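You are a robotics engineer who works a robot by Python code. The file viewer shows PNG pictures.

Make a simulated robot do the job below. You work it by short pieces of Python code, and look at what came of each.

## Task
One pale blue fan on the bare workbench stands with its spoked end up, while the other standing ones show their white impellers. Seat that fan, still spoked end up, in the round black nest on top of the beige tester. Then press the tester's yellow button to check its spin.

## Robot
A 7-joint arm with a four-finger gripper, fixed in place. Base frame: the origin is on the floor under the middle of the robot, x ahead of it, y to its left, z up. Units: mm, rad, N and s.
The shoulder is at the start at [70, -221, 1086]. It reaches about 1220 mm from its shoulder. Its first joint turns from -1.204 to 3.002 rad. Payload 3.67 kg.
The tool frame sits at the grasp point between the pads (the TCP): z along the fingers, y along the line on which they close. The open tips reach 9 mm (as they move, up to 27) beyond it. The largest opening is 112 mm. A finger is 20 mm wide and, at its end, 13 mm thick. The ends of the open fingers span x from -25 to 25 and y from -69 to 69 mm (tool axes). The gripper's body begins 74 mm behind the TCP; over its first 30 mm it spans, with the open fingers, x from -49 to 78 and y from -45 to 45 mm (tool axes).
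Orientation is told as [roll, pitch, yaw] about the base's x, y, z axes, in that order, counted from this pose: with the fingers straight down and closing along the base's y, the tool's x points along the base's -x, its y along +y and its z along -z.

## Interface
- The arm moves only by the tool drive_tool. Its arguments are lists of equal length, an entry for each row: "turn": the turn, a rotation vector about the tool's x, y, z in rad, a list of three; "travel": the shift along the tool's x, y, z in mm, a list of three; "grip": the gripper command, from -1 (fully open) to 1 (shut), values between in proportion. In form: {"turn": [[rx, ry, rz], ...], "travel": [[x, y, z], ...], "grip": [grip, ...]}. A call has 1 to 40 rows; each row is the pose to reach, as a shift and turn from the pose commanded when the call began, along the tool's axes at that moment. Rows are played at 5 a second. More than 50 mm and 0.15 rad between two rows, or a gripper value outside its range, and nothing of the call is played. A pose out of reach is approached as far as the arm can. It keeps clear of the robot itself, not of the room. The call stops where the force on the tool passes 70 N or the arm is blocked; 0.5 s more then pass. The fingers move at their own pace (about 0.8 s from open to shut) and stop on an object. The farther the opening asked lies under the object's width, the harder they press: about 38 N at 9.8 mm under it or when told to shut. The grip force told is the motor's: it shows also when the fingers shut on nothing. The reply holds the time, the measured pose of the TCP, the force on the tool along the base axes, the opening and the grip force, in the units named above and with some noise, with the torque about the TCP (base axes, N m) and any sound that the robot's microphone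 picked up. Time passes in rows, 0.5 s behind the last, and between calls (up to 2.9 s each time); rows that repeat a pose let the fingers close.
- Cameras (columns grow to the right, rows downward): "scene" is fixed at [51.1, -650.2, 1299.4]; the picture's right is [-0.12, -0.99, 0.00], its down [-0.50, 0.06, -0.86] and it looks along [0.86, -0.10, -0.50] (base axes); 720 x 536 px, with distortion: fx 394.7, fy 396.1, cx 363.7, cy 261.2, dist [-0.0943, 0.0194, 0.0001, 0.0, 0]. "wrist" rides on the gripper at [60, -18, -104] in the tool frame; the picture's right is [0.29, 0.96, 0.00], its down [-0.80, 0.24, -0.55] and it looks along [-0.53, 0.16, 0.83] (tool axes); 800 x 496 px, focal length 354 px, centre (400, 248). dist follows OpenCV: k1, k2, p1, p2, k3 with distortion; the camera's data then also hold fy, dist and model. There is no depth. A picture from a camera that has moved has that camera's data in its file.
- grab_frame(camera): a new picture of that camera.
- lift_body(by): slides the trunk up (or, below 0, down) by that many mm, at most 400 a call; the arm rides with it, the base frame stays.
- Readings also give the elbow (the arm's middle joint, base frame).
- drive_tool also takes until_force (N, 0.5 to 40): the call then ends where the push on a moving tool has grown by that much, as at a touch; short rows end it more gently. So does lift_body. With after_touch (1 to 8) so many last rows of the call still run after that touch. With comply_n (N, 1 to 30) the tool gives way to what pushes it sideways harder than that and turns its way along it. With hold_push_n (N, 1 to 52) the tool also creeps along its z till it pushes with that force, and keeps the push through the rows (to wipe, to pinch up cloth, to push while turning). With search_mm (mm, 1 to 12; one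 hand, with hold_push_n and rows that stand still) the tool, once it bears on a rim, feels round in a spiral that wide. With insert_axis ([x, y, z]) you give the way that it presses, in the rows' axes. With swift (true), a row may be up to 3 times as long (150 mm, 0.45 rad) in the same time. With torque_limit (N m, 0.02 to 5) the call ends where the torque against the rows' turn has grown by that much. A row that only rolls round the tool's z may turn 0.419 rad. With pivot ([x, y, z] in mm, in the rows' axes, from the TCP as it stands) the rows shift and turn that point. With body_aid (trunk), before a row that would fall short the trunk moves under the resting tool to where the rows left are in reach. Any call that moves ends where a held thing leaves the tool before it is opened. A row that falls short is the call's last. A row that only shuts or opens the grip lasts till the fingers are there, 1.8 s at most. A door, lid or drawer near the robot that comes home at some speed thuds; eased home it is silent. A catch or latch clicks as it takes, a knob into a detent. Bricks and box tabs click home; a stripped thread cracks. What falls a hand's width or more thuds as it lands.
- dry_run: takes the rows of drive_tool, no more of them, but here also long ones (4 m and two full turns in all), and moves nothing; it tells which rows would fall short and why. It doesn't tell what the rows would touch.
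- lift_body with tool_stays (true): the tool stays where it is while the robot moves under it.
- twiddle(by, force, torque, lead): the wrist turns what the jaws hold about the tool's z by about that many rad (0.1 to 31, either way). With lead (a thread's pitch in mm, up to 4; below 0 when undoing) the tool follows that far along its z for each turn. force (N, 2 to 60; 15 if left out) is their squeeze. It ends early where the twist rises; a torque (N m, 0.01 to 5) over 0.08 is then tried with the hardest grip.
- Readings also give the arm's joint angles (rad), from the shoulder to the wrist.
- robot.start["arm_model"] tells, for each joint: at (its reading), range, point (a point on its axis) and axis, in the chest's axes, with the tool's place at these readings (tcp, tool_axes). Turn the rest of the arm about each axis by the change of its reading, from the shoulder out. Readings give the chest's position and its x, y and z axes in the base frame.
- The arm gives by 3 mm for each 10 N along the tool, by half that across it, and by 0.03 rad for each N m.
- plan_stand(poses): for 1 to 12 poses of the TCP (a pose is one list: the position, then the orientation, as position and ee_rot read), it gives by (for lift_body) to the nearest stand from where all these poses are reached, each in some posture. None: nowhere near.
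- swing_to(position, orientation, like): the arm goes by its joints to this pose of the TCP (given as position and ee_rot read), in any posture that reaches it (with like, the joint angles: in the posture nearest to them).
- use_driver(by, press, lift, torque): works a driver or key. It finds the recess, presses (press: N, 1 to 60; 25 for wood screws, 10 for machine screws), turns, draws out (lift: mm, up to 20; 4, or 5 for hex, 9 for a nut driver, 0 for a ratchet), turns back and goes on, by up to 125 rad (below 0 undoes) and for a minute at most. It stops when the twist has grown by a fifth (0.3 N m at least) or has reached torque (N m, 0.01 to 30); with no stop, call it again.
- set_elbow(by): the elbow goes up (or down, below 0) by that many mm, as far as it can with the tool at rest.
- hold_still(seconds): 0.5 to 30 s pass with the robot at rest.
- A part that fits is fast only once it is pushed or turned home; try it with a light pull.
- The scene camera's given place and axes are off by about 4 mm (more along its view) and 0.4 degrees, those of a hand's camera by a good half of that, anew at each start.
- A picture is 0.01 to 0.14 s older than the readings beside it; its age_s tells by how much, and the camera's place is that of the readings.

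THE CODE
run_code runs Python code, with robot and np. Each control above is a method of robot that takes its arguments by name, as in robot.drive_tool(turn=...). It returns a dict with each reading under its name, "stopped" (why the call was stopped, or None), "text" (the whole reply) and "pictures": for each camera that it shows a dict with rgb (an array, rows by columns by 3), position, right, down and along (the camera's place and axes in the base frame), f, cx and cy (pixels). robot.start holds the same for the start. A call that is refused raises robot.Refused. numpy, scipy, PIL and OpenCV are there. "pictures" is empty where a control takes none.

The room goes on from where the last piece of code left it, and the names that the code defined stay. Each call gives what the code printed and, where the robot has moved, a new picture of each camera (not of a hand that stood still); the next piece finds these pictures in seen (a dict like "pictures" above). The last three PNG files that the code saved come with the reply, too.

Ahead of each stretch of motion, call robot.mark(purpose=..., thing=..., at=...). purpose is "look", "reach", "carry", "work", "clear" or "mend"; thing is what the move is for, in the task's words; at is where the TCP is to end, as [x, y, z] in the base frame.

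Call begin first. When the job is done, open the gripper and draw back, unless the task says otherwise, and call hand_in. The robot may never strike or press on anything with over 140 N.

Request:
begin()

```text
The code runs in /workdir/runs/start0.
time_s: 0.0
position: [404.8, -565.2, 1092.0]
ee_rot: [0.0, -0.001, 0.0]
wrist_force: [0.1, 0.6, -0.7]
moment: [0.03, 0.02, 0.0]
opening: 111.9
gripper_force: 0.1
joint angles: [2.32, -0.304, -1.436, 2.171, -2.239, 1.285, 1.424]
elbow: [446.0, -99.9, 1428.9]
trunk travel left (down, up): [-534.0, 306.0]
chest position: [0.3, 0.1, 1085.4]
chest axes: [[1.0, 0.0002, -0.0001], [-0.0002, 1.0, 0.0003], [0.0001, -0.0003, 1.0]]
at 0 s; pictures: scene, wrist
```

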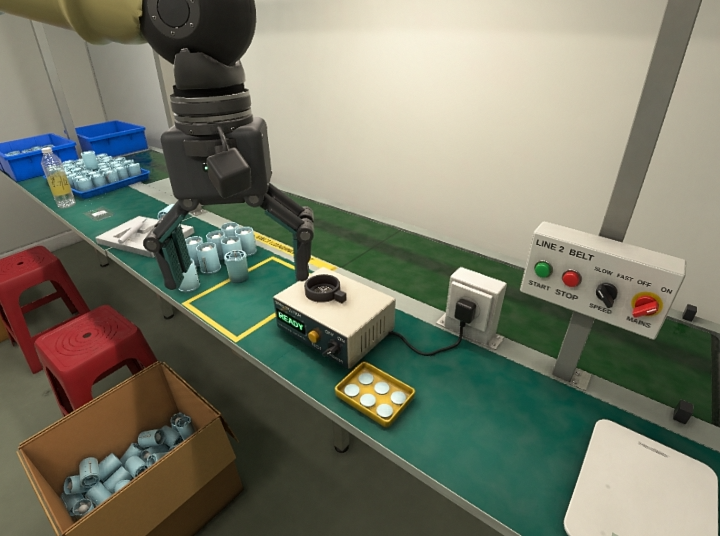

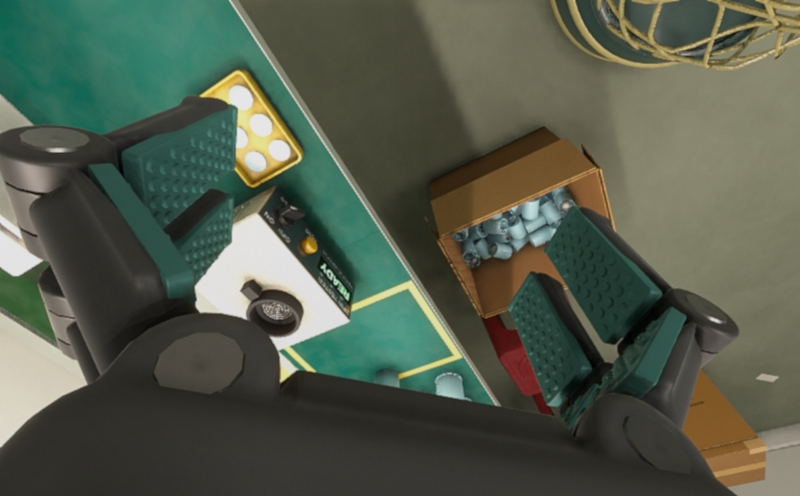

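```python
import numpy as np, cv2
from PIL import Image
s=robot.start
print(s.keys())
for k,v in s['pictures'].items():
    print(k,{a:b for a,b in v.items() if a!='rgb'})
print(s['arm_model'])
sc=s['pictures']['scene']['rgb']; wr=s['pictures']['wrist']['rgb']
def crop(img,x0,y0,x1,y1,k,name):
    im=Image.fromarray(img[y0:y1,x0:x1]).resize(((x1-x0)*k,(y1-y0)*k),Image.BICUBIC); im.save(name)
crop(sc,150,200,290,320,8,'a.png')
crop(sc,260,250,420,390,7,'b.png')
crop(wr,180,170,480,420,4,'c.png')
```

```text
dict_keys(['stopped', 'text', 'time_s', 'position', 'ee_rot', 'wrist_force', 'moment', 'opening', 'gripper_force', 'joint angles', 'elbow', 'trunk travel left (down, up)', 'chest position', 'chest axes', 'pictures', 'arm_model'])
scene {'position': array([  51.1, -650.2, 1299.4]), 'right': array([-0.1158, -0.9933,  0.    ]), 'down': array([-0.5001,  0.0583, -0.864 ]), 'along': array([ 0.8582, -0.1001, -0.5034]), 'f': 394.7, 'cx': 363.7, 'cy': 261.2, 'fy': 396.1, 'dist': array([-0.0943,  0.0194,  0.0001,  0.    ,  0.    ]), 'model': 'radial', 'age_s': 0.099}
wrist {'position': array([ 346. , -584.8, 1195. ]), 'right': array([-2.873e-01,  9.578e-01,  9.000e-04]), 'down': array([0.797 , 0.2385, 0.555 ]), 'along': array([ 0.5313,  0.1602, -0.8319]), 'f': 354.4, 'cx': 400.0, 'cy': 248.0, 'age_s': 0.111}
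{'at': [2.31937, -0.30421, -1.43588, 2.17119, -2.23908, 1.28491, 1.42489], 'range': [[-1.15192, 2.96706], [-0.40143, 2.56563], [-2.56563, 2.56563], [0.03491, 2.51327], [-2.86234, 2.86234], [-2.00713, 2.00713], [-3.00197, 3.00197]], 'point': [[69.8, -135.8, 0.1], [69.8, -221.1, 0.2], [178.9, -174.4, 101.5], [444.6, -99.8, 341.6], [450.6, -256.1, 320.2], [404.9, -566.0, 228.4], [404.9, -566.0, 173.4]], 'axis': [[0.0, -1.0, 0.0003], [0.6807, -0.0002, -0.7326], [0.6989, 0.2998, 0.6493], [0.645, 0.1281, -0.7534], [-0.1399, -0.9494, -0.2812], [0.9893, -0.1457, -0.0003], [-0.0004, -0.0007, -1.0]], 'slides': [False, False, False, False, False, False, False], 'tcp': [404.8, -566.2, 6.9], 'tool_axes': [[-1.0, 0.0003, 0.0004], [0.0003, 1.0, -0.0007], [-0.0004, -0.0007, -1.0]]}
at 0 s; pictures: a.png, b.png, c.png
```

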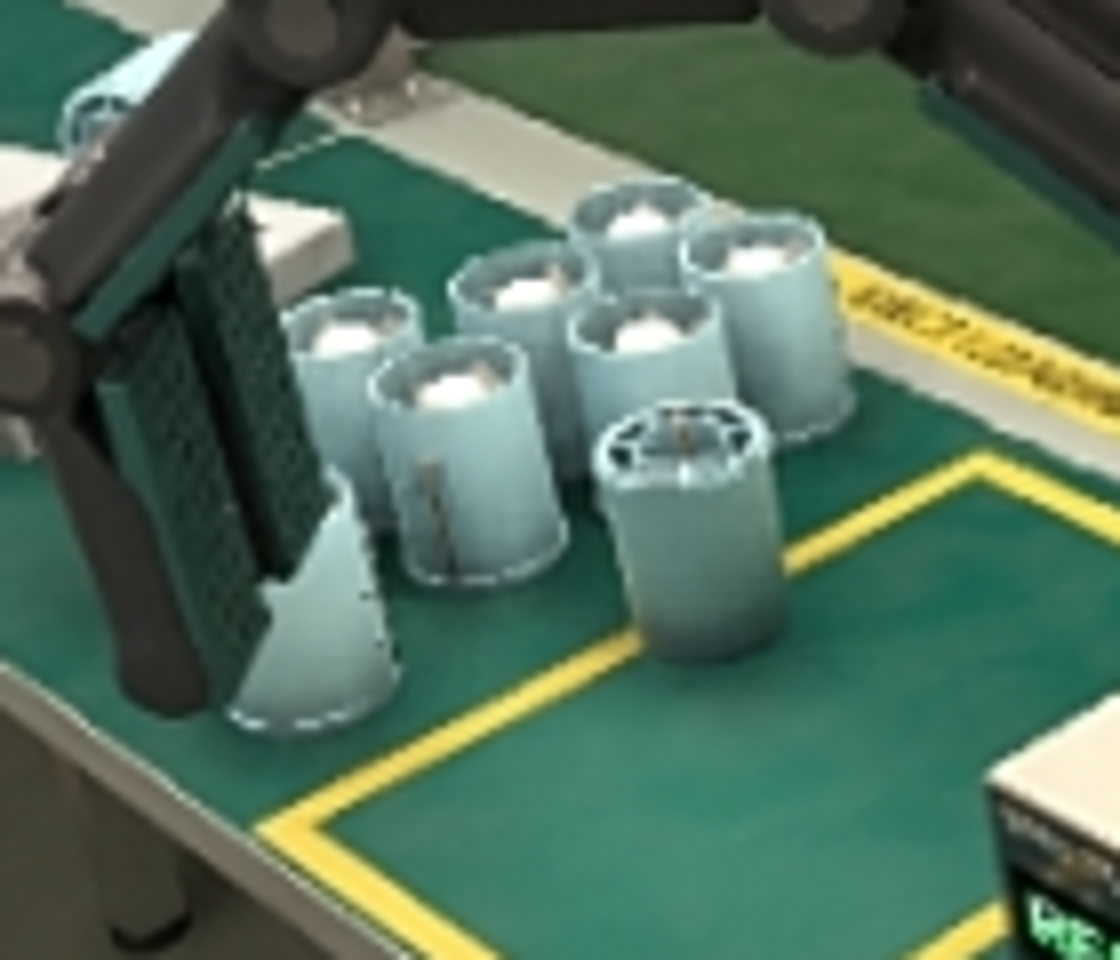

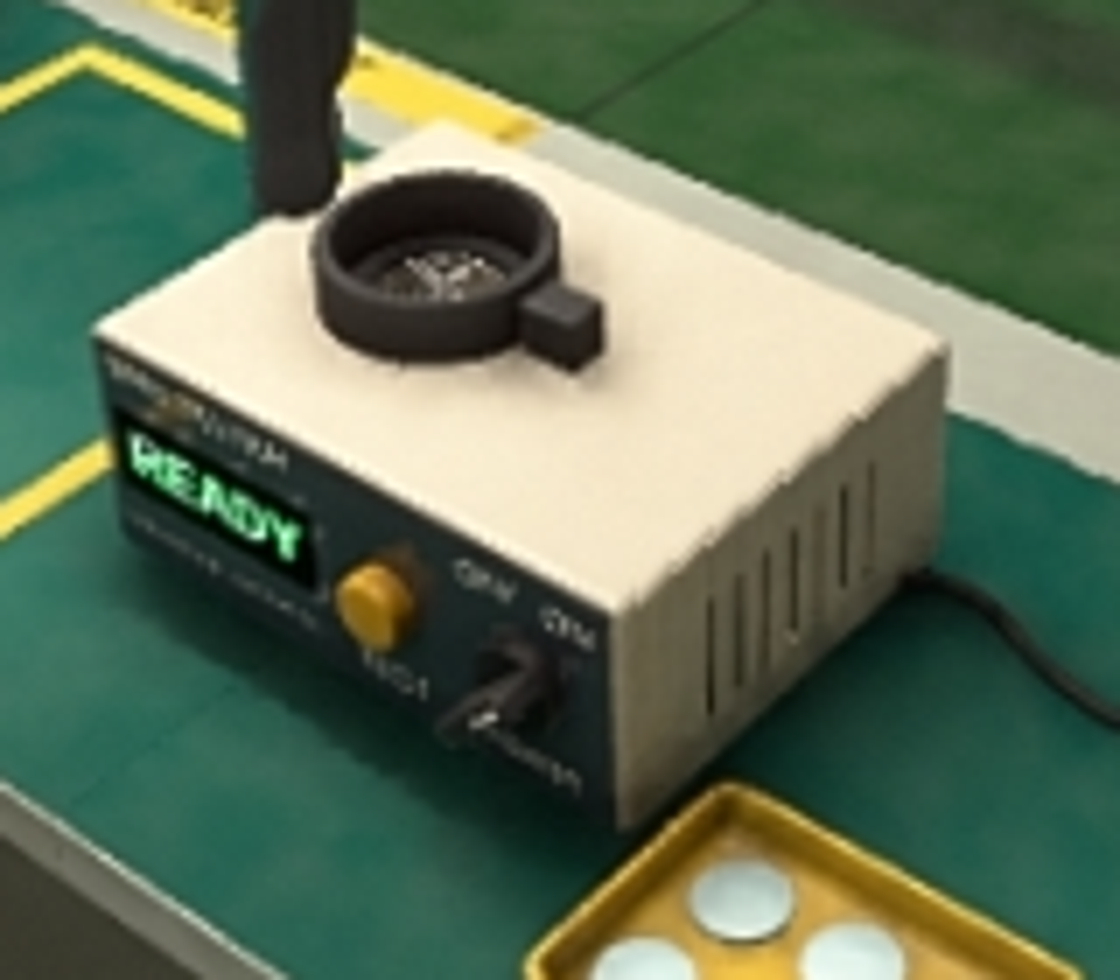

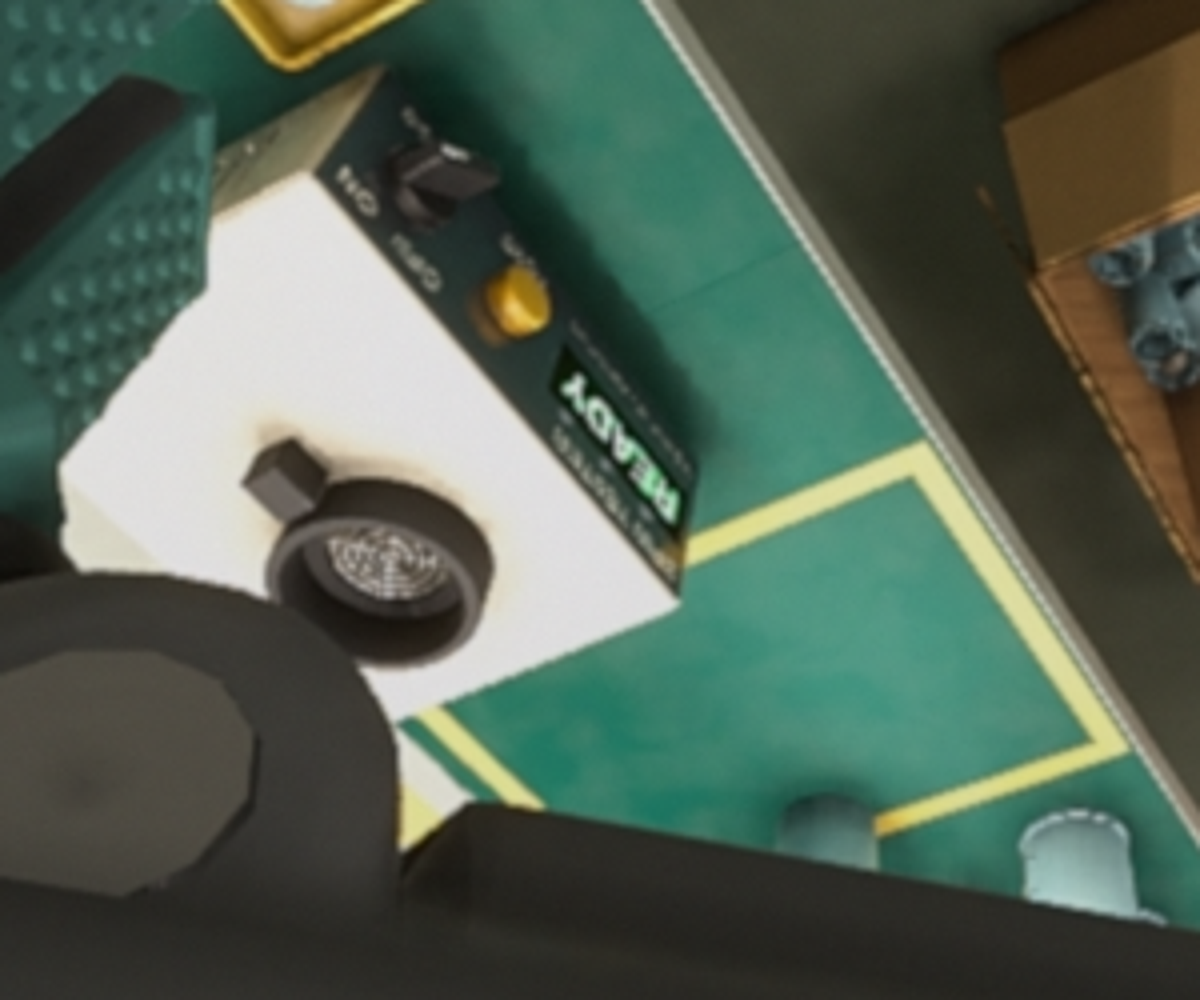

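```python
def ray(c,u,v):
    f=c['f']; fy=c.get('fy',f)
    if 'dist' in c:
        K=np.array([[f,0,c['cx']],[0,fy,c['cy']],[0,0,1]])
        p=cv2.undistortPointsIter(np.array([[[u,v]]],float),K,np.array(c['dist']),None,None,(3,50,1e-9))[0,0]
    else: p=[(u-c['cx'])/f,(v-c['cy'])/fy]
    d=p[0]*np.array(c['right'])+p[1]*np.array(c['down'])+np.array(c['along'])
    return np.array(c['position'],float),d/np.linalg.norm(d)
def proj(c,P):
    P=np.atleast_2d(P)-np.array(c['position'])
    x=P@c['right']/(P@c['along']); y=P@c['down']/(P@c['along'])
    if 'dist' in c:
        k1,k2,p1,p2,k3=c['dist']; r2=x*x+y*y; g=1+k1*r2+k2*r2**2+k3*r2**3
        x,y=x*g+2*p1*x*y+p2*(r2+2*x*x), y*g+p1*(r2+2*y*y)+2*p2*x*y
    return np.stack([c['f']*x+c['cx'],c.get('fy',c['f'])*y+c['cy']],1)
def tri(rays):
    A=np.zeros((3,3));b=np.zeros(3)
    for o,d in rays:
        M=np.eye(3)-np.outer(d,d);A+=M;b+=M@o
    P=np.linalg.solve(A,b)
    return P,[float(np.linalg.norm(np.cross(P-o,d))) for o,d in rays]
def onz(c,u,v,z):
    o,d=ray(c,u,v); return o+d*(z-o[2])/d[2]
S0=s['pictures']['scene'];W0=s['pictures']['wrist']
A=lambda u,v:(150+u/8-.5,200+v/8-.5)
B=lambda u,v:(260+u/7-.5,250+v/7-.5)
C=lambda u,v:(180+u/4-.5,170+v/4-.5)
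np.set_printoptions(precision=1,suppress=True)
for n,a,b in [('TFL',B(95,330),C(680,600)),('TFR',B(615,612),C(312,172)),('BFR',B(620,828),C(385,66)),('TBR',B(948,345),C(60,468)),('nest',B(436,240),C(374,586)),('btn',B(366,607),C(527,297)),('ycorner',A(255,828),C(1130,750))]:
    print(n,*tri([ray(S0,*a),ray(W0,*b)]))
```

```text
TFL [ 684.6 -550.2  861.7] [1.4804513576950935, 1.4804513576952543]
TFR [ 567.1 -682.   849. ] [0.2804880311485987, 0.2804880311484692]
BFR [ 568.1 -682.4  775.6] [0.5094345631440208, 0.5094345631441011]
TBR [ 828.1 -814.7  726.4] [5.8951663945424615, 5.895166394542303]
nest [ 682.4 -643.5  884.9] [0.06635754625161959, 0.06635754625151302]
btn [ 611.3 -620.7  819.4] [1.0847155114356652, 1.084715511435511]
ycorner [ 827.5 -315.1  758.4] [4.121167634706494, 4.121167634706446]
at 0 s; pictures: none, as the robot has not moved
```

```python
crop(sc,170,280,290,370,9,'a.png')
crop(sc,320,350,430,440,10,'b.png')
crop(wr,180,50,330,200,7,'c.png')
for z in (750,760,770,780):
    print(z,'fan base front',onz(S0,*A(706,660),z),'top@+70',onz(S0,*A(685,443),z+70),'ycorner',onz(S0,*A(255,828),z),onz(W0,*C(1130,750),z))
```

```text
750 fan base front [ 920.4 -427.   750. ] top@+70 [ 936.9 -429.   820. ] ycorner [ 842.2 -304.9  750. ] [ 834.8 -314.8  750. ]
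760 fan base front [ 904.6 -431.1  760. ] top@+70 [ 918.4 -433.7  830. ] ycorner [ 827.8 -311.2  760. ] [ 823.9 -320.8  760. ]
770 fan base front [ 888.8 -435.1  770. ] top@+70 [ 899.9 -438.3  840. ] ycorner [ 813.4 -317.5  770. ] [ 812.9 -326.9  770. ]
780 fan base front [ 872.9 -439.2  780. ] top@+70 [ 881.5 -442.9  850. ] ycorner [ 799.  -323.8  780. ] [ 801.9 -333.   780. ]
at 0 s; pictures: a.png, b.png, c.png
```

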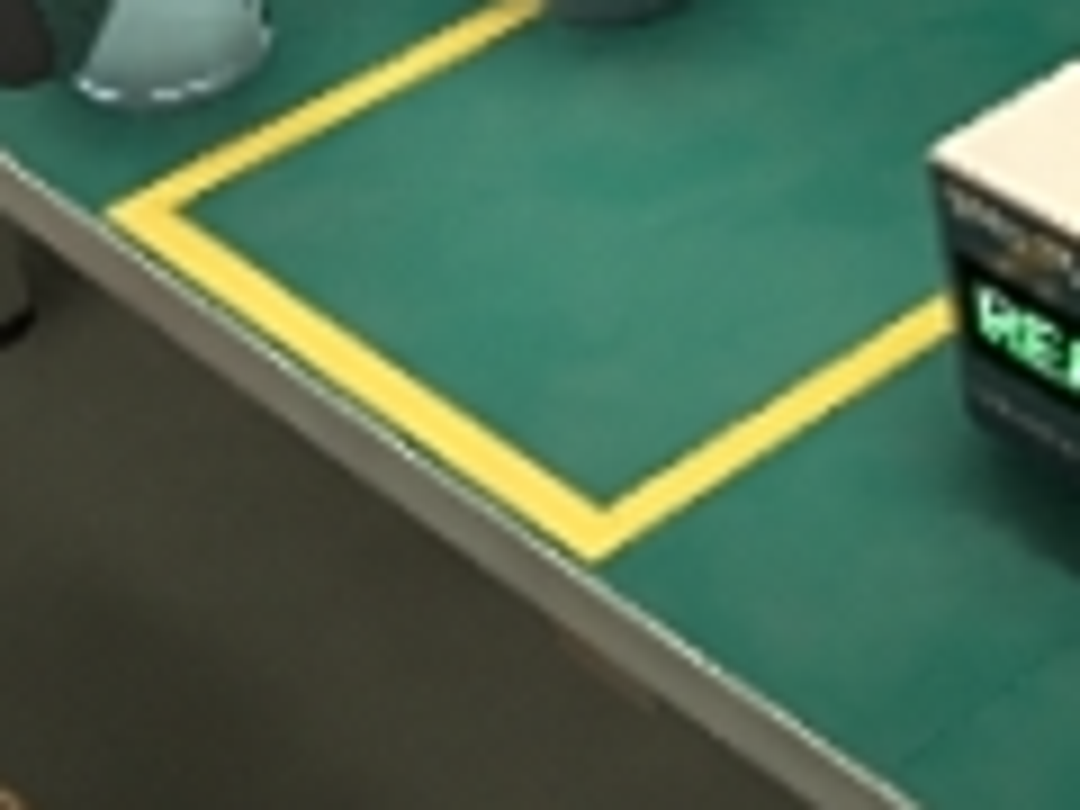

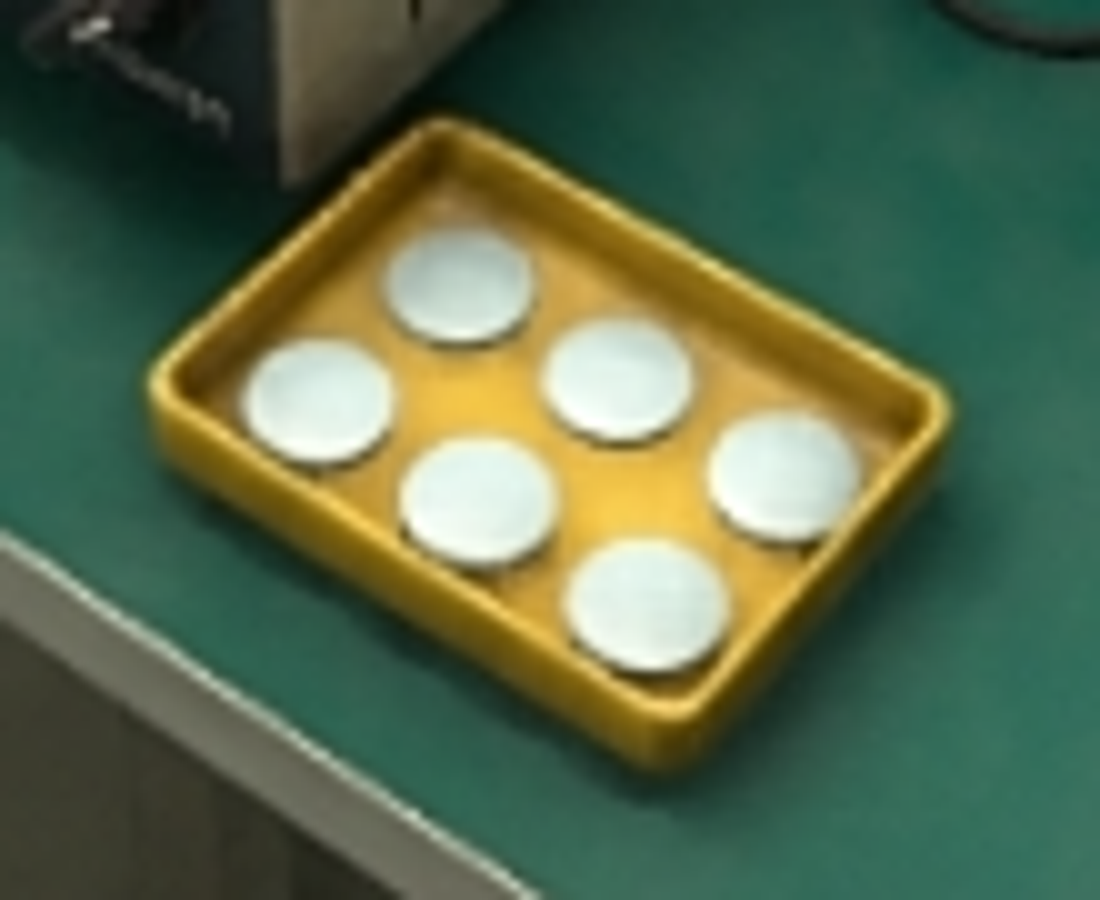

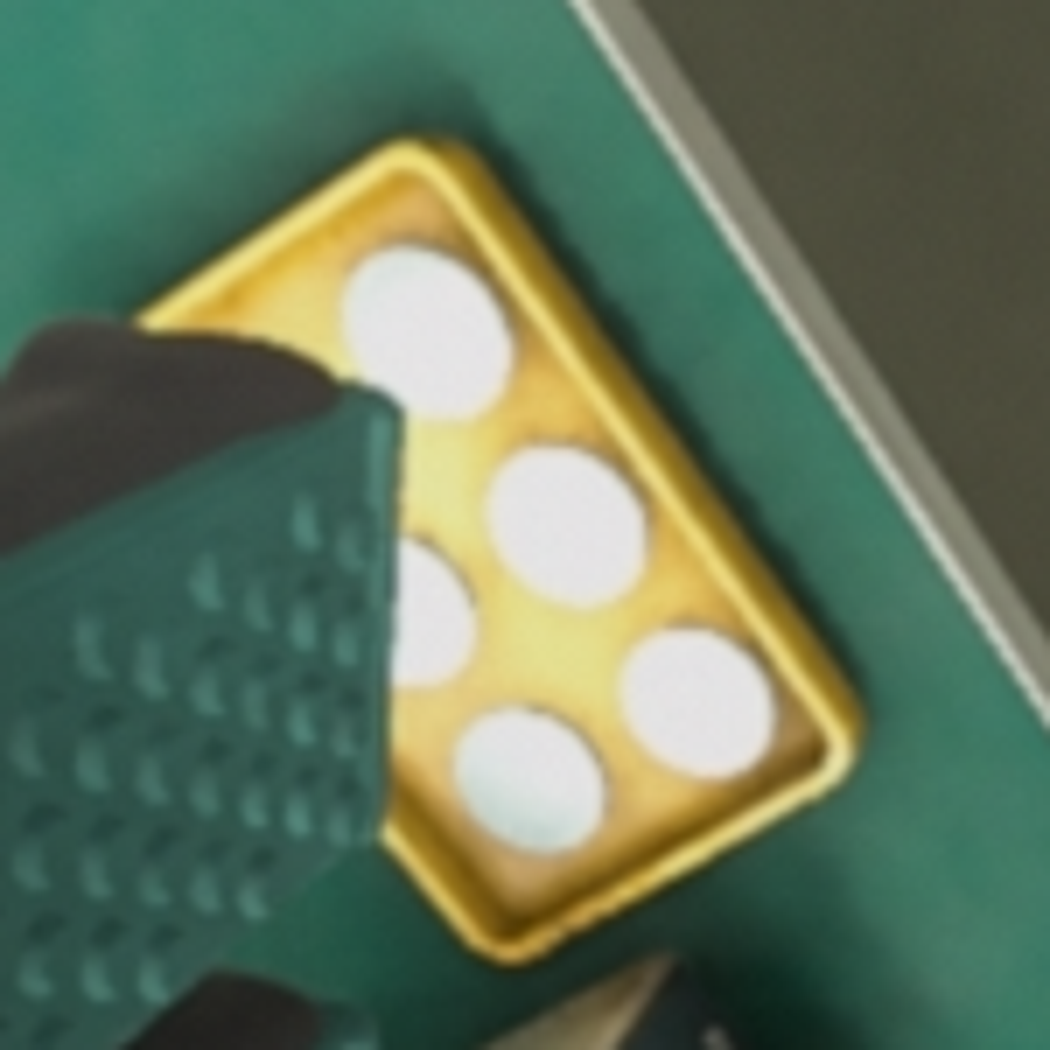

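```python
from scipy.optimize import least_squares
from scipy.spatial.transform import Rotation as Rot
A2=lambda u,v:(170+u/9-.5,280+v/9-.5)
B2=lambda u,v:(320+u/10-.5,350+v/10-.5)
C2=lambda u,v:(180+u/7-.5,50+v/7-.5)
pts={'TFL':(B(95,330),C(680,600),'top'),'TFR':(B(615,612),C(312,172),'top'),'BFR':(B2(288,188),C2(675,955),None),
'nest':(B(436,240),C(374,586),None),'btn':(B(366,607),C(527,297),None),
'y1':(A2(103,212),C(1132,750),'tab'),'y1i':(A2(178,210),C(1088,740),'tab'),'y2':(A2(592,564),C(925,438),'tab'),'y2i':(A2(603,512),C(912,476),'tab'),
'd1':(B2(647,604),C2(428,332),'d'),'d2':(B2(478,501),C2(567,524),'d'),'d3':(B2(319,401),C2(697,702),'d'),'d4':(B2(459,286),C2(530,780),'d')}
for n,(a,b,g) in pts.items(): print(n,*tri([ray(S0,*a),ray(W0,*b)]))
def adj(c,x):
    # x: shift (camera axes) and rotation (camera axes)
    R=np.stack([c['right'],c['down'],c['along']],1); U,_,Vt=np.linalg.svd(R); R=U@Vt
    R2=R@Rot.from_rotvec(x[3:]).as_matrix()
    d=dict(c); d['position']=np.array(c['position'])+R@x[:3]; d['right'],d['down'],d['along']=R2.T
    return d
names=list(pts)
P0=np.array([tri([ray(S0,*pts[n][0]),ray(W0,*pts[n][1])])[0] for n in names])
def res(x):
    Sx=adj(S0,x[:6]);Wx=adj(W0,x[6:12]);zs=dict(zip(['top','tab','d'],x[12:15]));P=x[15:].reshape(-1,3)
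    r=list(x[:6]/np.array([3,3,5,.005,.005,.005]))+list(x[6:12]/np.array([2,2,3,.003,.003,.003]))
    for n,p in zip(names,P):
        a,b,g=pts[n]
        r+=list((proj(Sx,p)[0]-a)/.4)+list((proj(Wx,p)[0]-b)/.4)
        if g: r.append((p[2]-zs[g])/.2)
    r.append((zs['d']-zs['tab']-5)/3)
    return np.array(r)
o=least_squares(res,np.r_[np.zeros(12),850,765,770,P0.ravel()],x_scale='jac')
cov=np.linalg.inv(o.jac.T@o.jac)
print(o.cost,o.x[:3],o.x[3:6]*57.3,o.x[6:9],o.x[9:12]*57.3,o.x[12:15],np.sqrt(np.diag(cov))[12:15])
for n,p in zip(names,o.x[15:].reshape(-1,3)): print(n,p)
S1=adj(S0,o.x[:6]); zt=o.x[13]
print(onz(S1,*A(706,660),zt),onz(S1,*A(685,443),zt+70), onz(S1,*A(595,460),zt+70),onz(S1,*A(775,432),zt+70))
```

```text
TFL [ 684.6 -550.2  861.7] [1.4804513576950935, 1.4804513576952543]
TFR [ 567.1 -682.   849. ] [0.2804880311485987, 0.2804880311484692]
BFR [ 569.3 -682.8  772.9] [0.47669667867481674, 0.47669667867458476]
nest [ 682.4 -643.5  884.9] [0.06635754625161959, 0.06635754625151302]
btn [ 611.3 -620.7  819.4] [1.0847155114356652, 1.084715511435511]
y1 [ 826.9 -314.3  758.7] [4.151095665254875, 4.151095665254851]
y1i [ 827.3 -334.8  757.7] [5.302522394091281, 5.3025223940913575]
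y2 [ 668.3 -467.   768.3] [3.3139988333242845, 3.3139988333242028]
y2i [ 692.  -464.8  763.1] [3.210572063302755, 3.21057206330292]
d1 [ 474.2 -733.5  767.4] [0.11659730419547822, 0.1165973041954579]
d2 [ 498.  -708.9  768.7] [0.5849057858326772, 0.584905785832951]
d3 [ 521.8 -684.4  769.8] [0.7698016995640723, 0.7698016995641319]
d4 [ 543.9 -711.1  771.1] [0.4824737453564641, 0.4824737453565304]
6.5188242954511395 [0.5 2.9 2.3] [-0.1  0.3  0.1] [ 0.1  1.1 -2. ] [-0.   0.1 -0.1] [834.7 748.8 756.6] [7.4 9.  8.5]
TFL [ 715.2 -547.9  834.7]
TFR [ 577.7 -686.   834.7]
BFR [ 579.  -686.7  757.5]
nest [ 710.  -647.4  861.7]
btn [ 626.4 -623.   800.9]
y1 [ 837.9 -310.9  748.8]
y1i [ 837.  -332.5  748.8]
y2 [ 685.  -463.3  748.8]
y2i [ 704.8 -462.6  748.8]
d1 [ 478.4 -737.6  756.6]
d2 [ 503.4 -712.9  756.6]
d3 [ 528.5 -688.   756.6]
d4 [ 552.1 -715.7  756.6]
[ 914.7 -434.2  748.8] [ 930.1 -436.5  818.8] [ 922.6 -410.1  818.8] [ 933.8 -463.8  818.8]
at 0 s; pictures: none, as the robot has not moved
```

```python
tops={'T':(685,443),'a':(450,372),'b':(645,320),'c':(755,242),'d':(525,276),'e':(640,207),'f':(350,320)}
for n,p in tops.items(): print(n,onz(S1,*A(*p),zt+70))
print('front fan base',onz(S1,*A(312,690),zt))
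R0=np.diag([-1.,1,-1])
def Rof(rpy): return Rot.from_euler('xyz',rpy).as_matrix()@R0
def rpy(R): return Rot.from_matrix(R@R0.T).as_euler('xyz')
cmd={'p':np.array(s['position']),'R':Rof(s['ee_rot'])}
def rows_to(poses,grips):
    p0,Rc=cmd['p'],cmd['R']
    return dict(turn=[Rot.from_matrix(Rc.T@R).as_rotvec().tolist() for p,R in poses],travel=[(Rc.T@(np.array(p)-p0)).tolist() for p,R in poses],grip=[float(g) for g in grips])
for yaw in (-45,-20,0,20,45):
    R=Rof([0,0,np.radians(yaw)])
    ps=[([850,-470,960],R),([930,-437,900],R),([930,-437,800],R),([930,-437,960],R),([710,-647,960],R),([710,-647,890],R)]
    print(yaw,robot.dry_run(**rows_to(ps,[-1]*len(ps)))['text'])
```

```text
T [ 930.1 -436.5  818.8]
a [ 987.8 -351.4  818.8]
b [1017.4 -409.5  818.8]
c [1073.7 -438.1  818.8]
d [1056.8 -361.8  818.8]
e [1108.6 -392.3  818.8]
f [1030.4 -308.4  818.8]
front fan base [ 911.4 -310.9  748.8]
-45 would fall short: row 2, 3, 4 (row 2: joint 7 at its end (1 is at the shoulder); short by 45.0 mm and 0.0 rad; another posture of the arm reaches the last pose; with body_aid the robot looks for a place from which the rows are in reach)
-20 every row is in reach
0 every row is in reach
20 every row is in reach
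45 every row is in reach
at 0 s; pictures: scene, wrist
```

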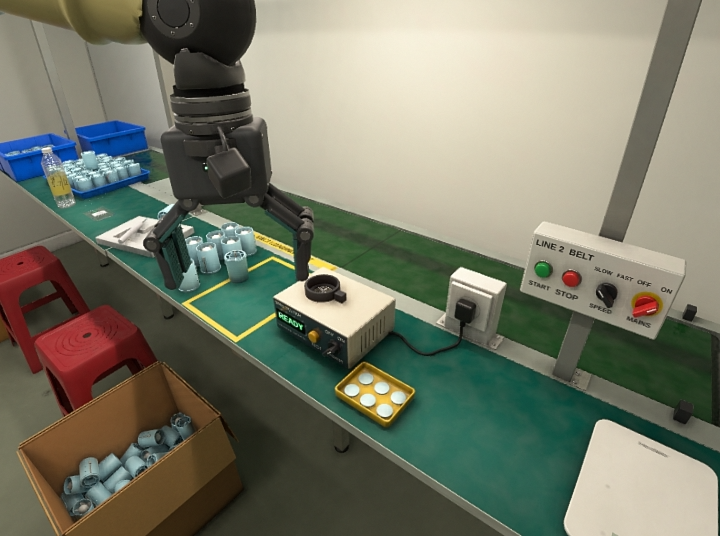

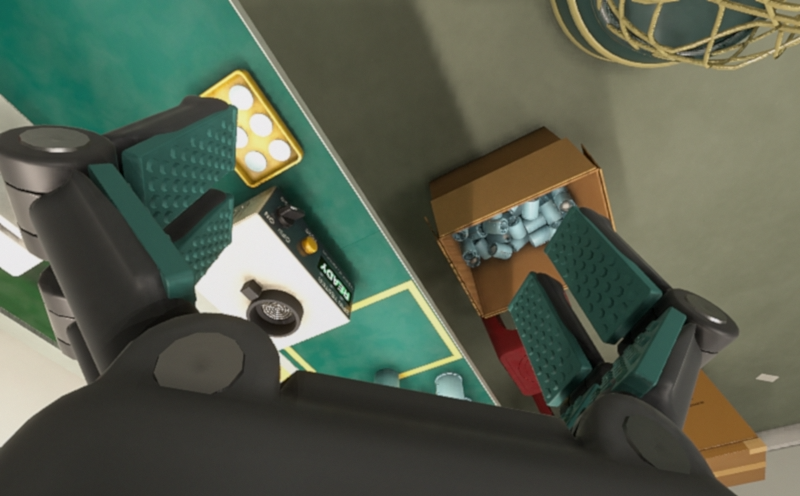

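```python
from scipy.spatial.transform import Slerp
Wc=dict(W0); Rs=Rof(s['ee_rot'])
camT={'p':Rs.T@(W0['position']-np.array(s['position'])),'R':Rs.T@np.stack([W0['right'],W0['down'],W0['along']],1)}
def wcam(p,R):
    d={'f':W0['f'],'cx':400,'cy':248,'position':np.array(p)+R@camT['p']}
    d['right'],d['down'],d['along']=(R@camT['R']).T; return d
log=[]
def ease(n):
    t=np.arange(1,n+1)/n; return 0.5*t+0.5*(3*t**2-2*t**3)
def path(way,R1,g0,g1,step=38,rstep=0.12,n=None):
    # smooth (Bezier) path from the commanded pose through control points
    P=np.array([cmd['p']]+[np.array(w,float) for w in way])
    t=np.linspace(0,1,400); Q=np.repeat(P[None],400,0)
    while Q.shape[1]>1: Q=Q[:,:-1]*(1-t)[:,None,None]+Q[:,1:]*t[:,None,None]
    Q=Q[:,0]; L=np.r_[0,np.cumsum(np.linalg.norm(np.diff(Q,axis=0),axis=1))]
    ang=Rot.from_matrix(cmd['R'].T@R1).magnitude()
    if n is None: n=int(max(2,np.ceil(1.25*L[-1]/step),np.ceil(1.25*ang/rstep)))
    e=ease(n); sl=Slerp([0,1],Rot.from_matrix([cmd['R'],R1]))
    poses=[(np.array([np.interp(x*L[-1],L,Q[:,i]) for i in range(3)]),sl(min(x,1)).as_matrix()) for x in e]
    return poses,[g0+(g1-g0)*x for x in e]
def go(poses,grips,**kw):
    r=robot.drive_tool(**rows_to(poses,grips),**kw)
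    if r['stopped']: cmd['p']=np.array(r['position']);cmd['R']=Rof(r['ee_rot'])
    else: cmd['p'],cmd['R']=np.array(poses[-1][0],float),poses[-1][1]
    cmd['g']=grips[-1]; log.append(r); print(r['text']); return r
Ry=lambda d:Rof([0,0,np.radians(d)])
pm=[630,-545,1035]
print(proj(wcam(pm,Ry(16)),[[710,-647,862],[626,-623,801],[930,-437,820],[578,-686,835]]))
robot.mark(purpose='reach',thing='pale blue fan with its spoked end up',at=[930,-437,800])
r1=go(*path([[520,-560,1070],pm],Ry(16),-1,-1))
```

```text
[[ 233.1  128.6]
 [ 324.2   36.1]
 [ 347.6  348.8]
 [ 256.6 -100.3]]
time_s: 2.2
position: [630.4, -546.6, 1034.3]
ee_rot: [-0.003, 0.001, 0.274]
wrist_force: [0.3, 0.2, -0.7]
moment: [0.0, -0.04, -0.01]
opening: 111.9
gripper_force: 0.0
joint angles: [2.168, -0.309, -1.223, 1.827, -2.101, 1.314, 1.518]
elbow: [494.8, -96.1, 1360.7]
joints allow a turn about the tool's z of: [1.571, -5.061]
trunk travel left (down, up): [-534.0, 306.0]
chest position: [0.3, 0.3, 1085.4]
chest axes: [[1.0, 0.0, -0.0002], [0.0, 1.0, 0.0002], [0.0002, -0.0002, 1.0]]
at 2 s; pictures: scene, wrist
```

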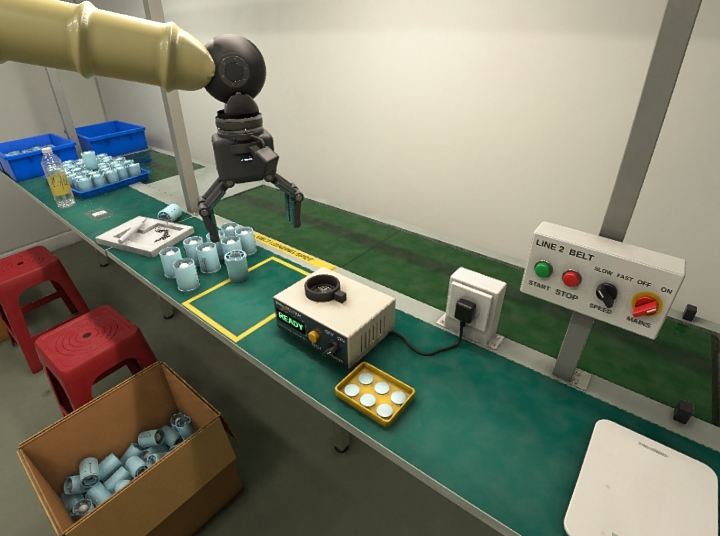

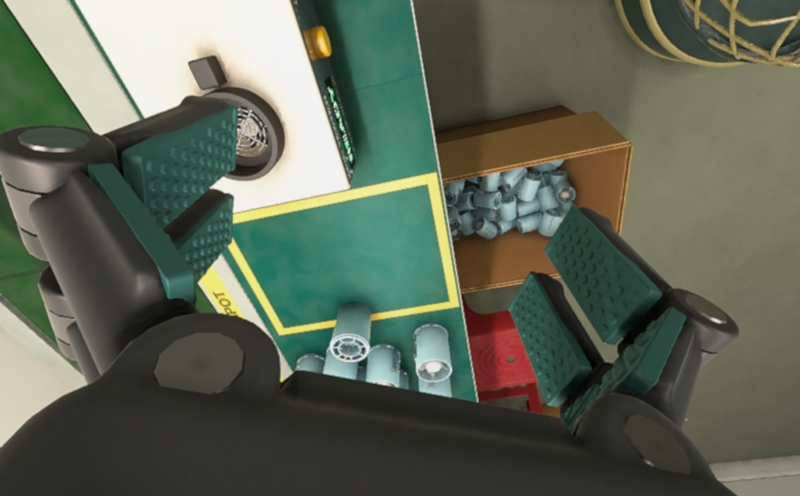

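```python
W1=seen['wrist']; Sb=seen['scene']
print({a:b for a,b in W1.items() if a!='rgb'}); print(r1['pictures'].keys(), r1['pictures']['wrist']['position'])
crop(W1['rgb'],170,0,370,210,5,'a.png')
crop(W1['rgb'],270,270,470,400,6,'b.png')
crop(W1['rgb'],330,150,470,320,6,'c.png')
```

```text
{'position': array([ 578.4, -581.4, 1138.2]), 'right': array([-0.5,  0.8, -0. ]), 'down': array([0.7, 0.5, 0.6]), 'along': array([ 0.5,  0.3, -0.8]), 'f': 354.4, 'cx': 400.0, 'cy': 248.0, 'age_s': 0.121}
Traceback (most recent call last):
  File "code7", line 3, in <module>
    print({a:b for a,b in W1.items() if a!='rgb'}); print(r1['pictures'].keys(), r1['pictures']['wrist']['position'])
                                                                                 ~~~~~~~~~~~~~~^^^^^^^^^
KeyError: 'wrist'
at 2 s; pictures: none, as the robot has not moved
```

```python
crop(W1['rgb'],170,0,370,210,5,'a.png')
crop(W1['rgb'],270,270,470,400,6,'b.png')
crop(W1['rgb'],330,150,470,320,6,'c.png')
```

```text
at 2 s; pictures: a.png, b.png, c.png
```

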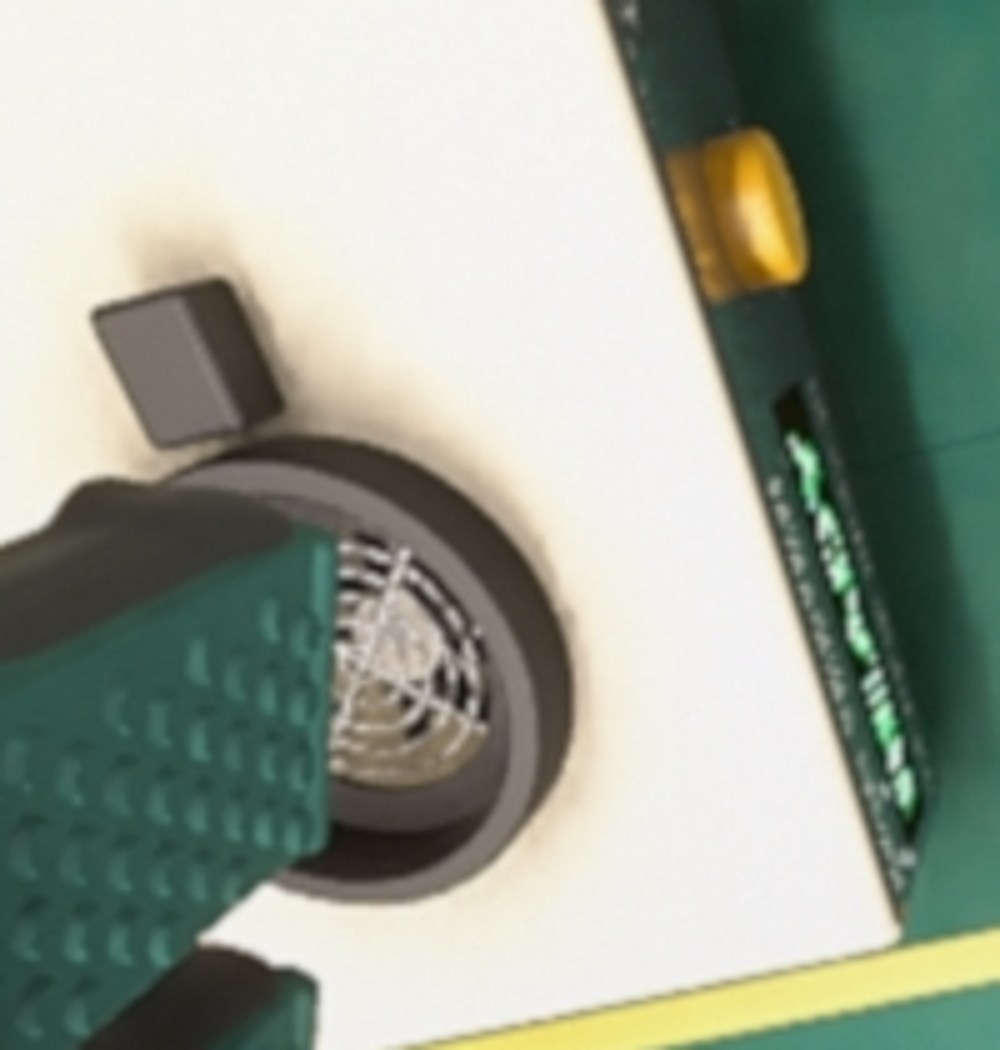

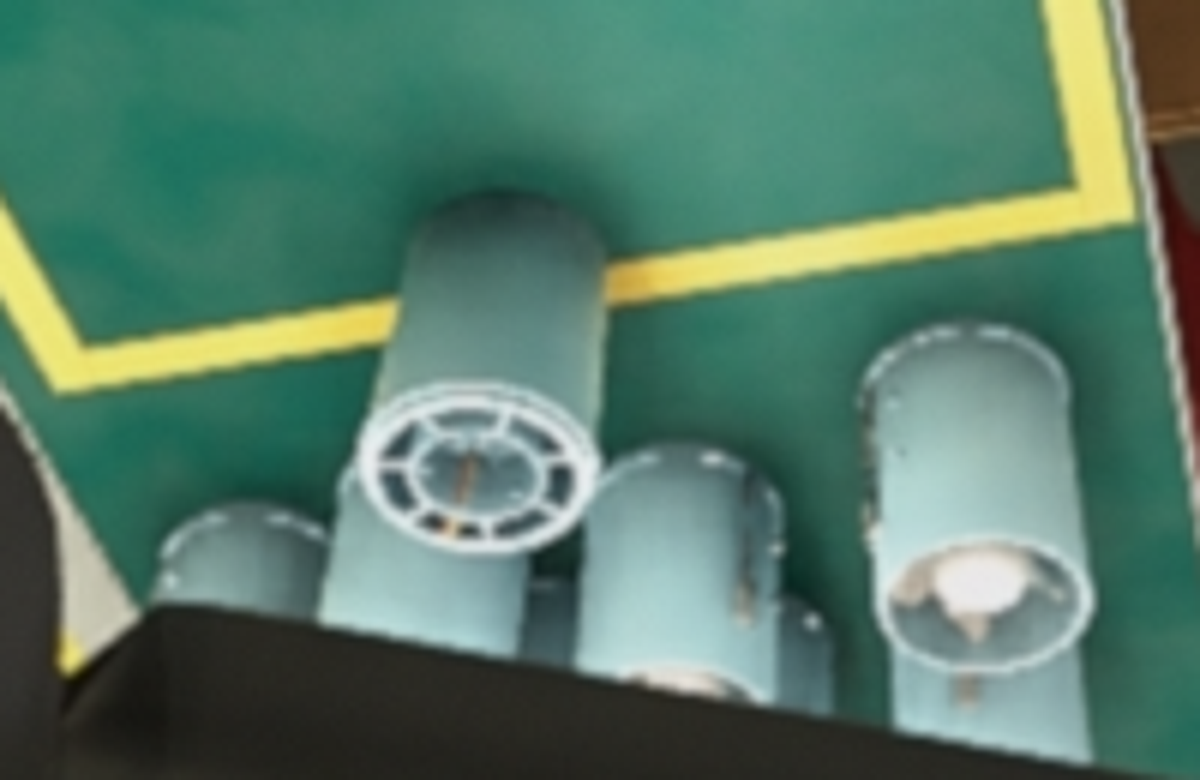

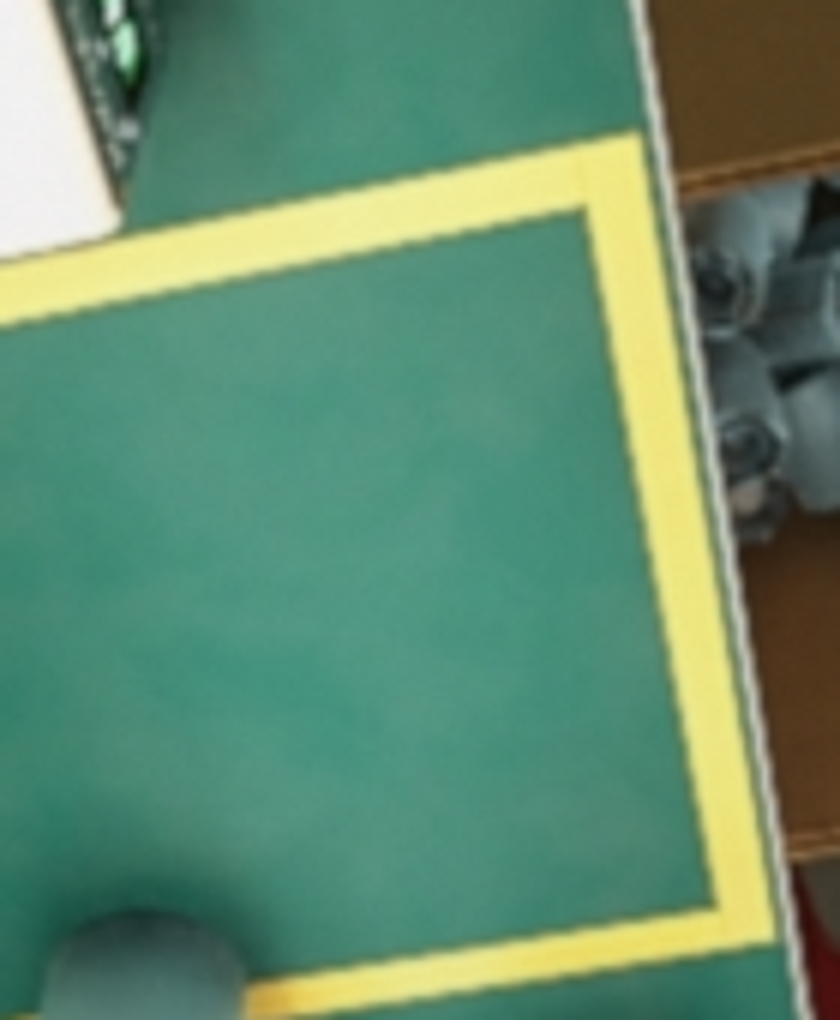

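```python
D=lambda u,v:(170+u/5-.5,0+v/5-.5)
E=lambda u,v:(270+u/6-.5,270+v/6-.5)
F=lambda u,v:(330+u/6-.5,150+v/6-.5)
cams={'S':S0,'W0':W0,'W1':W1}
obs={n:{'S':a,'W0':b} for n,(a,b,g) in pts.items() if n!='nest'}
grp={n:g for n,(a,b,g) in pts.items() if n!='nest'}
for n,p in {'TFL':D(902,940),'btn':D(775,208),'y1':F(775,941),'y1i':F(718,907),'y2':F(641,130),'y2i':F(585,207)}.items(): obs[n]['W1']=p
obs['y3']={'S':A(985,449),'W1':E(55,394)};grp['y3']='tab'
obs['y3i']={'S':A(983,476),'W1':E(86,347)};grp['y3i']='tab'
obs['grid']={'S':B(447,275),'W0':C(387,560),'W1':D(378,676)};grp['grid']=None
obs['fantop']={'S':A(685,443),'W1':E(480,467)};grp['fantop']=None
circ={'nest':{'init':[710,-647,860,33],
 'W1':[D(*p) for p in [(250,459),(330,468),(420,517),(490,590),(530,680),(537,740),(520,820),(470,875),(400,900),(330,897),(280,882)]],
 'W0':[C(*p) for p in [(267,580),(290,530),(340,507),(400,512),(450,545),(478,595),(465,640),(400,667)]],
 'S':[B(*p) for p in [(311,245),(345,195),(440,170),(520,187),(559,235),(530,282),(440,308),(350,293)]]}}
def BA(verbose=True):
    names=list(obs); cn=list(circ); wn=[k for k in cams if k[0]=='W']
    P0=np.array([tri([ray(cams[k],*p) for k,p in obs[n].items()])[0] for n in names])
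    def unpack(x):
        cs={'S':adj(S0,x[:6])}; i=15
        for k in wn: cs[k]=adj(cams[k],x[6:12]+x[i:i+6]); i+=6
        P=x[i:i+3*len(names)].reshape(-1,3); Cc=x[i+3*len(names):].reshape(-1,4)
        return cs,P,Cc
    def res(x):
        cs,P,Cc=unpack(x); zs=dict(zip(['top','tab','d'],x[12:15]))
        r=list(x[:6]/np.array([3,3,5,.005,.005,.005]))+list(x[6:12]/np.array([2,2,3,.003,.003,.003]))
        r+=list((x[15:15+6*len(wn)].reshape(-1,6)/np.array([.4,.4,.4,.001,.001,.001])).ravel())
        for n,p in zip(names,P):
            for k,uv in obs[n].items(): r+=list((proj(cs[k],p)[0]-uv)/.5)
            if grp[n]: r.append((p[2]-zs[grp[n]])/.2)
        for n,c in zip(cn,Cc):
            for k,L in circ[n].items():
                if k=='init':continue
                for uv in L:
                    q=onz(cs[k],*uv,c[2]); d=q[:2]-c[:2]; e=np.r_[c[:2]+d/np.linalg.norm(d)*c[3],c[2]]
                    t=np.r_[-d[1],d[0],0]/np.linalg.norm(d); a,b=proj(cs[k],[e,e+.1*t]); tt=(b-a)/np.linalg.norm(b-a)
                    r.append((tt[0]*(uv[1]-a[1])-tt[1]*(uv[0]-a[0]))/.6)
        return np.array(r)
    x0=np.r_[np.zeros(12),835,750,757,np.zeros(6*len(wn)),P0.ravel(),np.ravel([circ[n]['init'] for n in cn])]
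    o=least_squares(res,x0,x_scale='jac',loss='soft_l1',f_scale=2)
    sd=np.sqrt(np.diag(np.linalg.inv(o.jac.T@o.jac)))
    cs,P,Cc=unpack(o.x); _,sP,sC=unpack(sd)
    if verbose:
        print('cost',o.cost,len(o.fun),'S',o.x[:3],o.x[3:6]*57.3,'W',o.x[6:9],o.x[9:12]*57.3,'z',o.x[12:15],sd[12:15])
        for n,p,q in zip(names,P,sP): print(n,p,q)
        for n,p,q in zip(cn,Cc,sC): print(n,p,q)
    return cs,dict(zip(names,P)),dict(zip(cn,Cc)),o.x
cs,PP,CC,xx=BA()
zf=PP['fantop'][2]
print('fan dia',np.linalg.norm(onz(cs['W1'],*E(358,462),zf)-onz(cs['W1'],*E(602,473),zf)))
```

```text
cost 35.700291847494036 141 S [2.9 3.3 4. ] [-0.2  0.2  0.2] W [ 1.   1.6 -1.6] [ 0.1 -0.1 -0.1] z [831.1 749.6 754.7] [3.5 3.7 4.4]
TFL [ 718.7 -547.8  831.1] [2.6 2.1 3.5]
TFR [ 580.2 -687.3  831.1] [2.5 2.4 3.5]
BFR [ 580.6 -687.9  754.7] [3.3 2.5 5. ]
btn [ 628.7 -624.2  797.9] [2.3 2.2 3.3]
y1 [ 836.  -313.2  749.6] [3.  2.5 3.7]
y1i [ 834.8 -333.3  749.6] [3.  2.5 3.7]
y2 [ 683.8 -464.5  749.6] [2.4 2.1 3.7]
y2i [ 702.8 -464.2  749.6] [2.5 2.1 3.7]
d1 [ 479.  -738.8  754.7] [2.6 2.6 4.4]
d2 [ 504.1 -714.   754.7] [2.6 2.5 4.4]
d3 [ 529.3 -689.   754.7] [2.7 2.4 4.4]
d4 [ 553.  -716.8  754.7] [2.8 2.5 4.4]
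y3 [1038.4 -514.5  749.6] [4.4 2.6 3.7]
y3i [1017.8 -514.6  749.6] [4.2 2.5 3.7]
grid [ 721.4 -646.8  838.4] [2.8 2.5 3.6]
fantop [ 927.1 -438.1  819.2] [5.6 2.8 5.2]
nest [ 722.2 -649.6  852.9   35.4] [2.5 2.3 3.2 0.3]
fan dia 54.07259612056667
at 2 s; pictures: none, as the robot has not moved
```

```python
robot.mark(purpose='reach',thing='pale blue fan with its spoked end up',at=[927,-438,800])
r2=go(*path([[800,-490,1000],[915,-443,960],[926,-439,880]],Ry(42),-1,-0.65))
```

```text
time_s: 5.3
position: [925.1, -441.1, 879.3]
ee_rot: [0.004, 0.003, 0.733]
wrist_force: [-0.6, -0.3, 0.2]
moment: [-0.01, 0.02, -0.01]
opening: 93.1
gripper_force: 0.0
joint angles: [1.854, -0.22, -1.056, 1.127, -2.032, 1.311, 1.637]
elbow: [571.1, -137.8, 1213.3]
joints allow a turn about the tool's z of: [1.396, -4.887]
trunk travel left (down, up): [-534.0, 306.0]
chest position: [0.2, 0.3, 1085.5]
chest axes: [[1.0, 0.0, -0.0001], [0.0, 1.0, 0.0002], [0.0001, -0.0002, 1.0]]
at 5 s; pictures: scene, wrist
```

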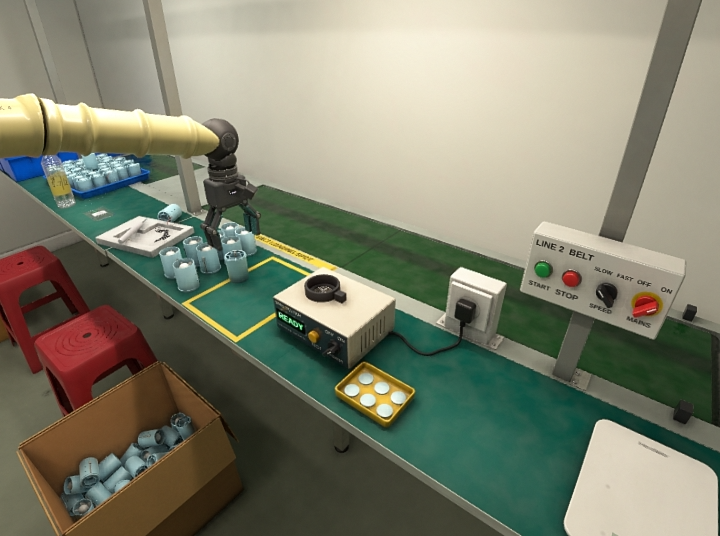

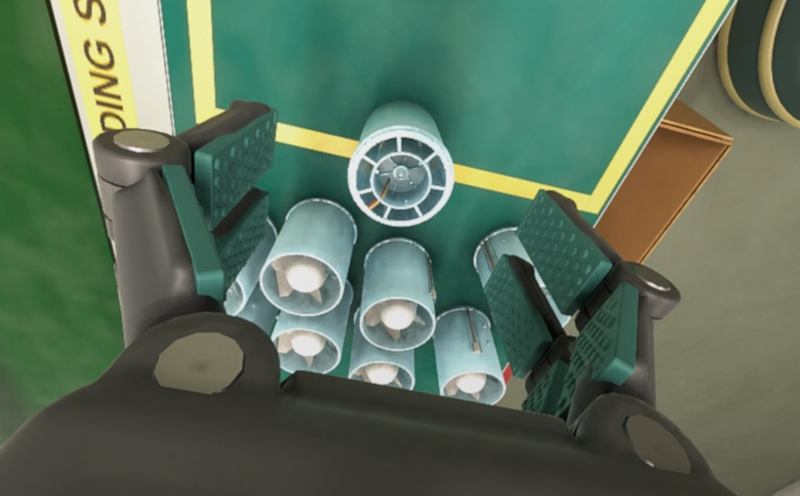

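```python
W2=seen['wrist']; Sc=seen['scene']
crop(W2['rgb'],330,90,470,240,7,'a.png')
crop(W2['rgb'],170,60,290,160,7,'b.png')
crop(W2['rgb'],540,150,660,240,7,'c.png')
```

```text
at 5 s; pictures: a.png, b.png, c.png
```

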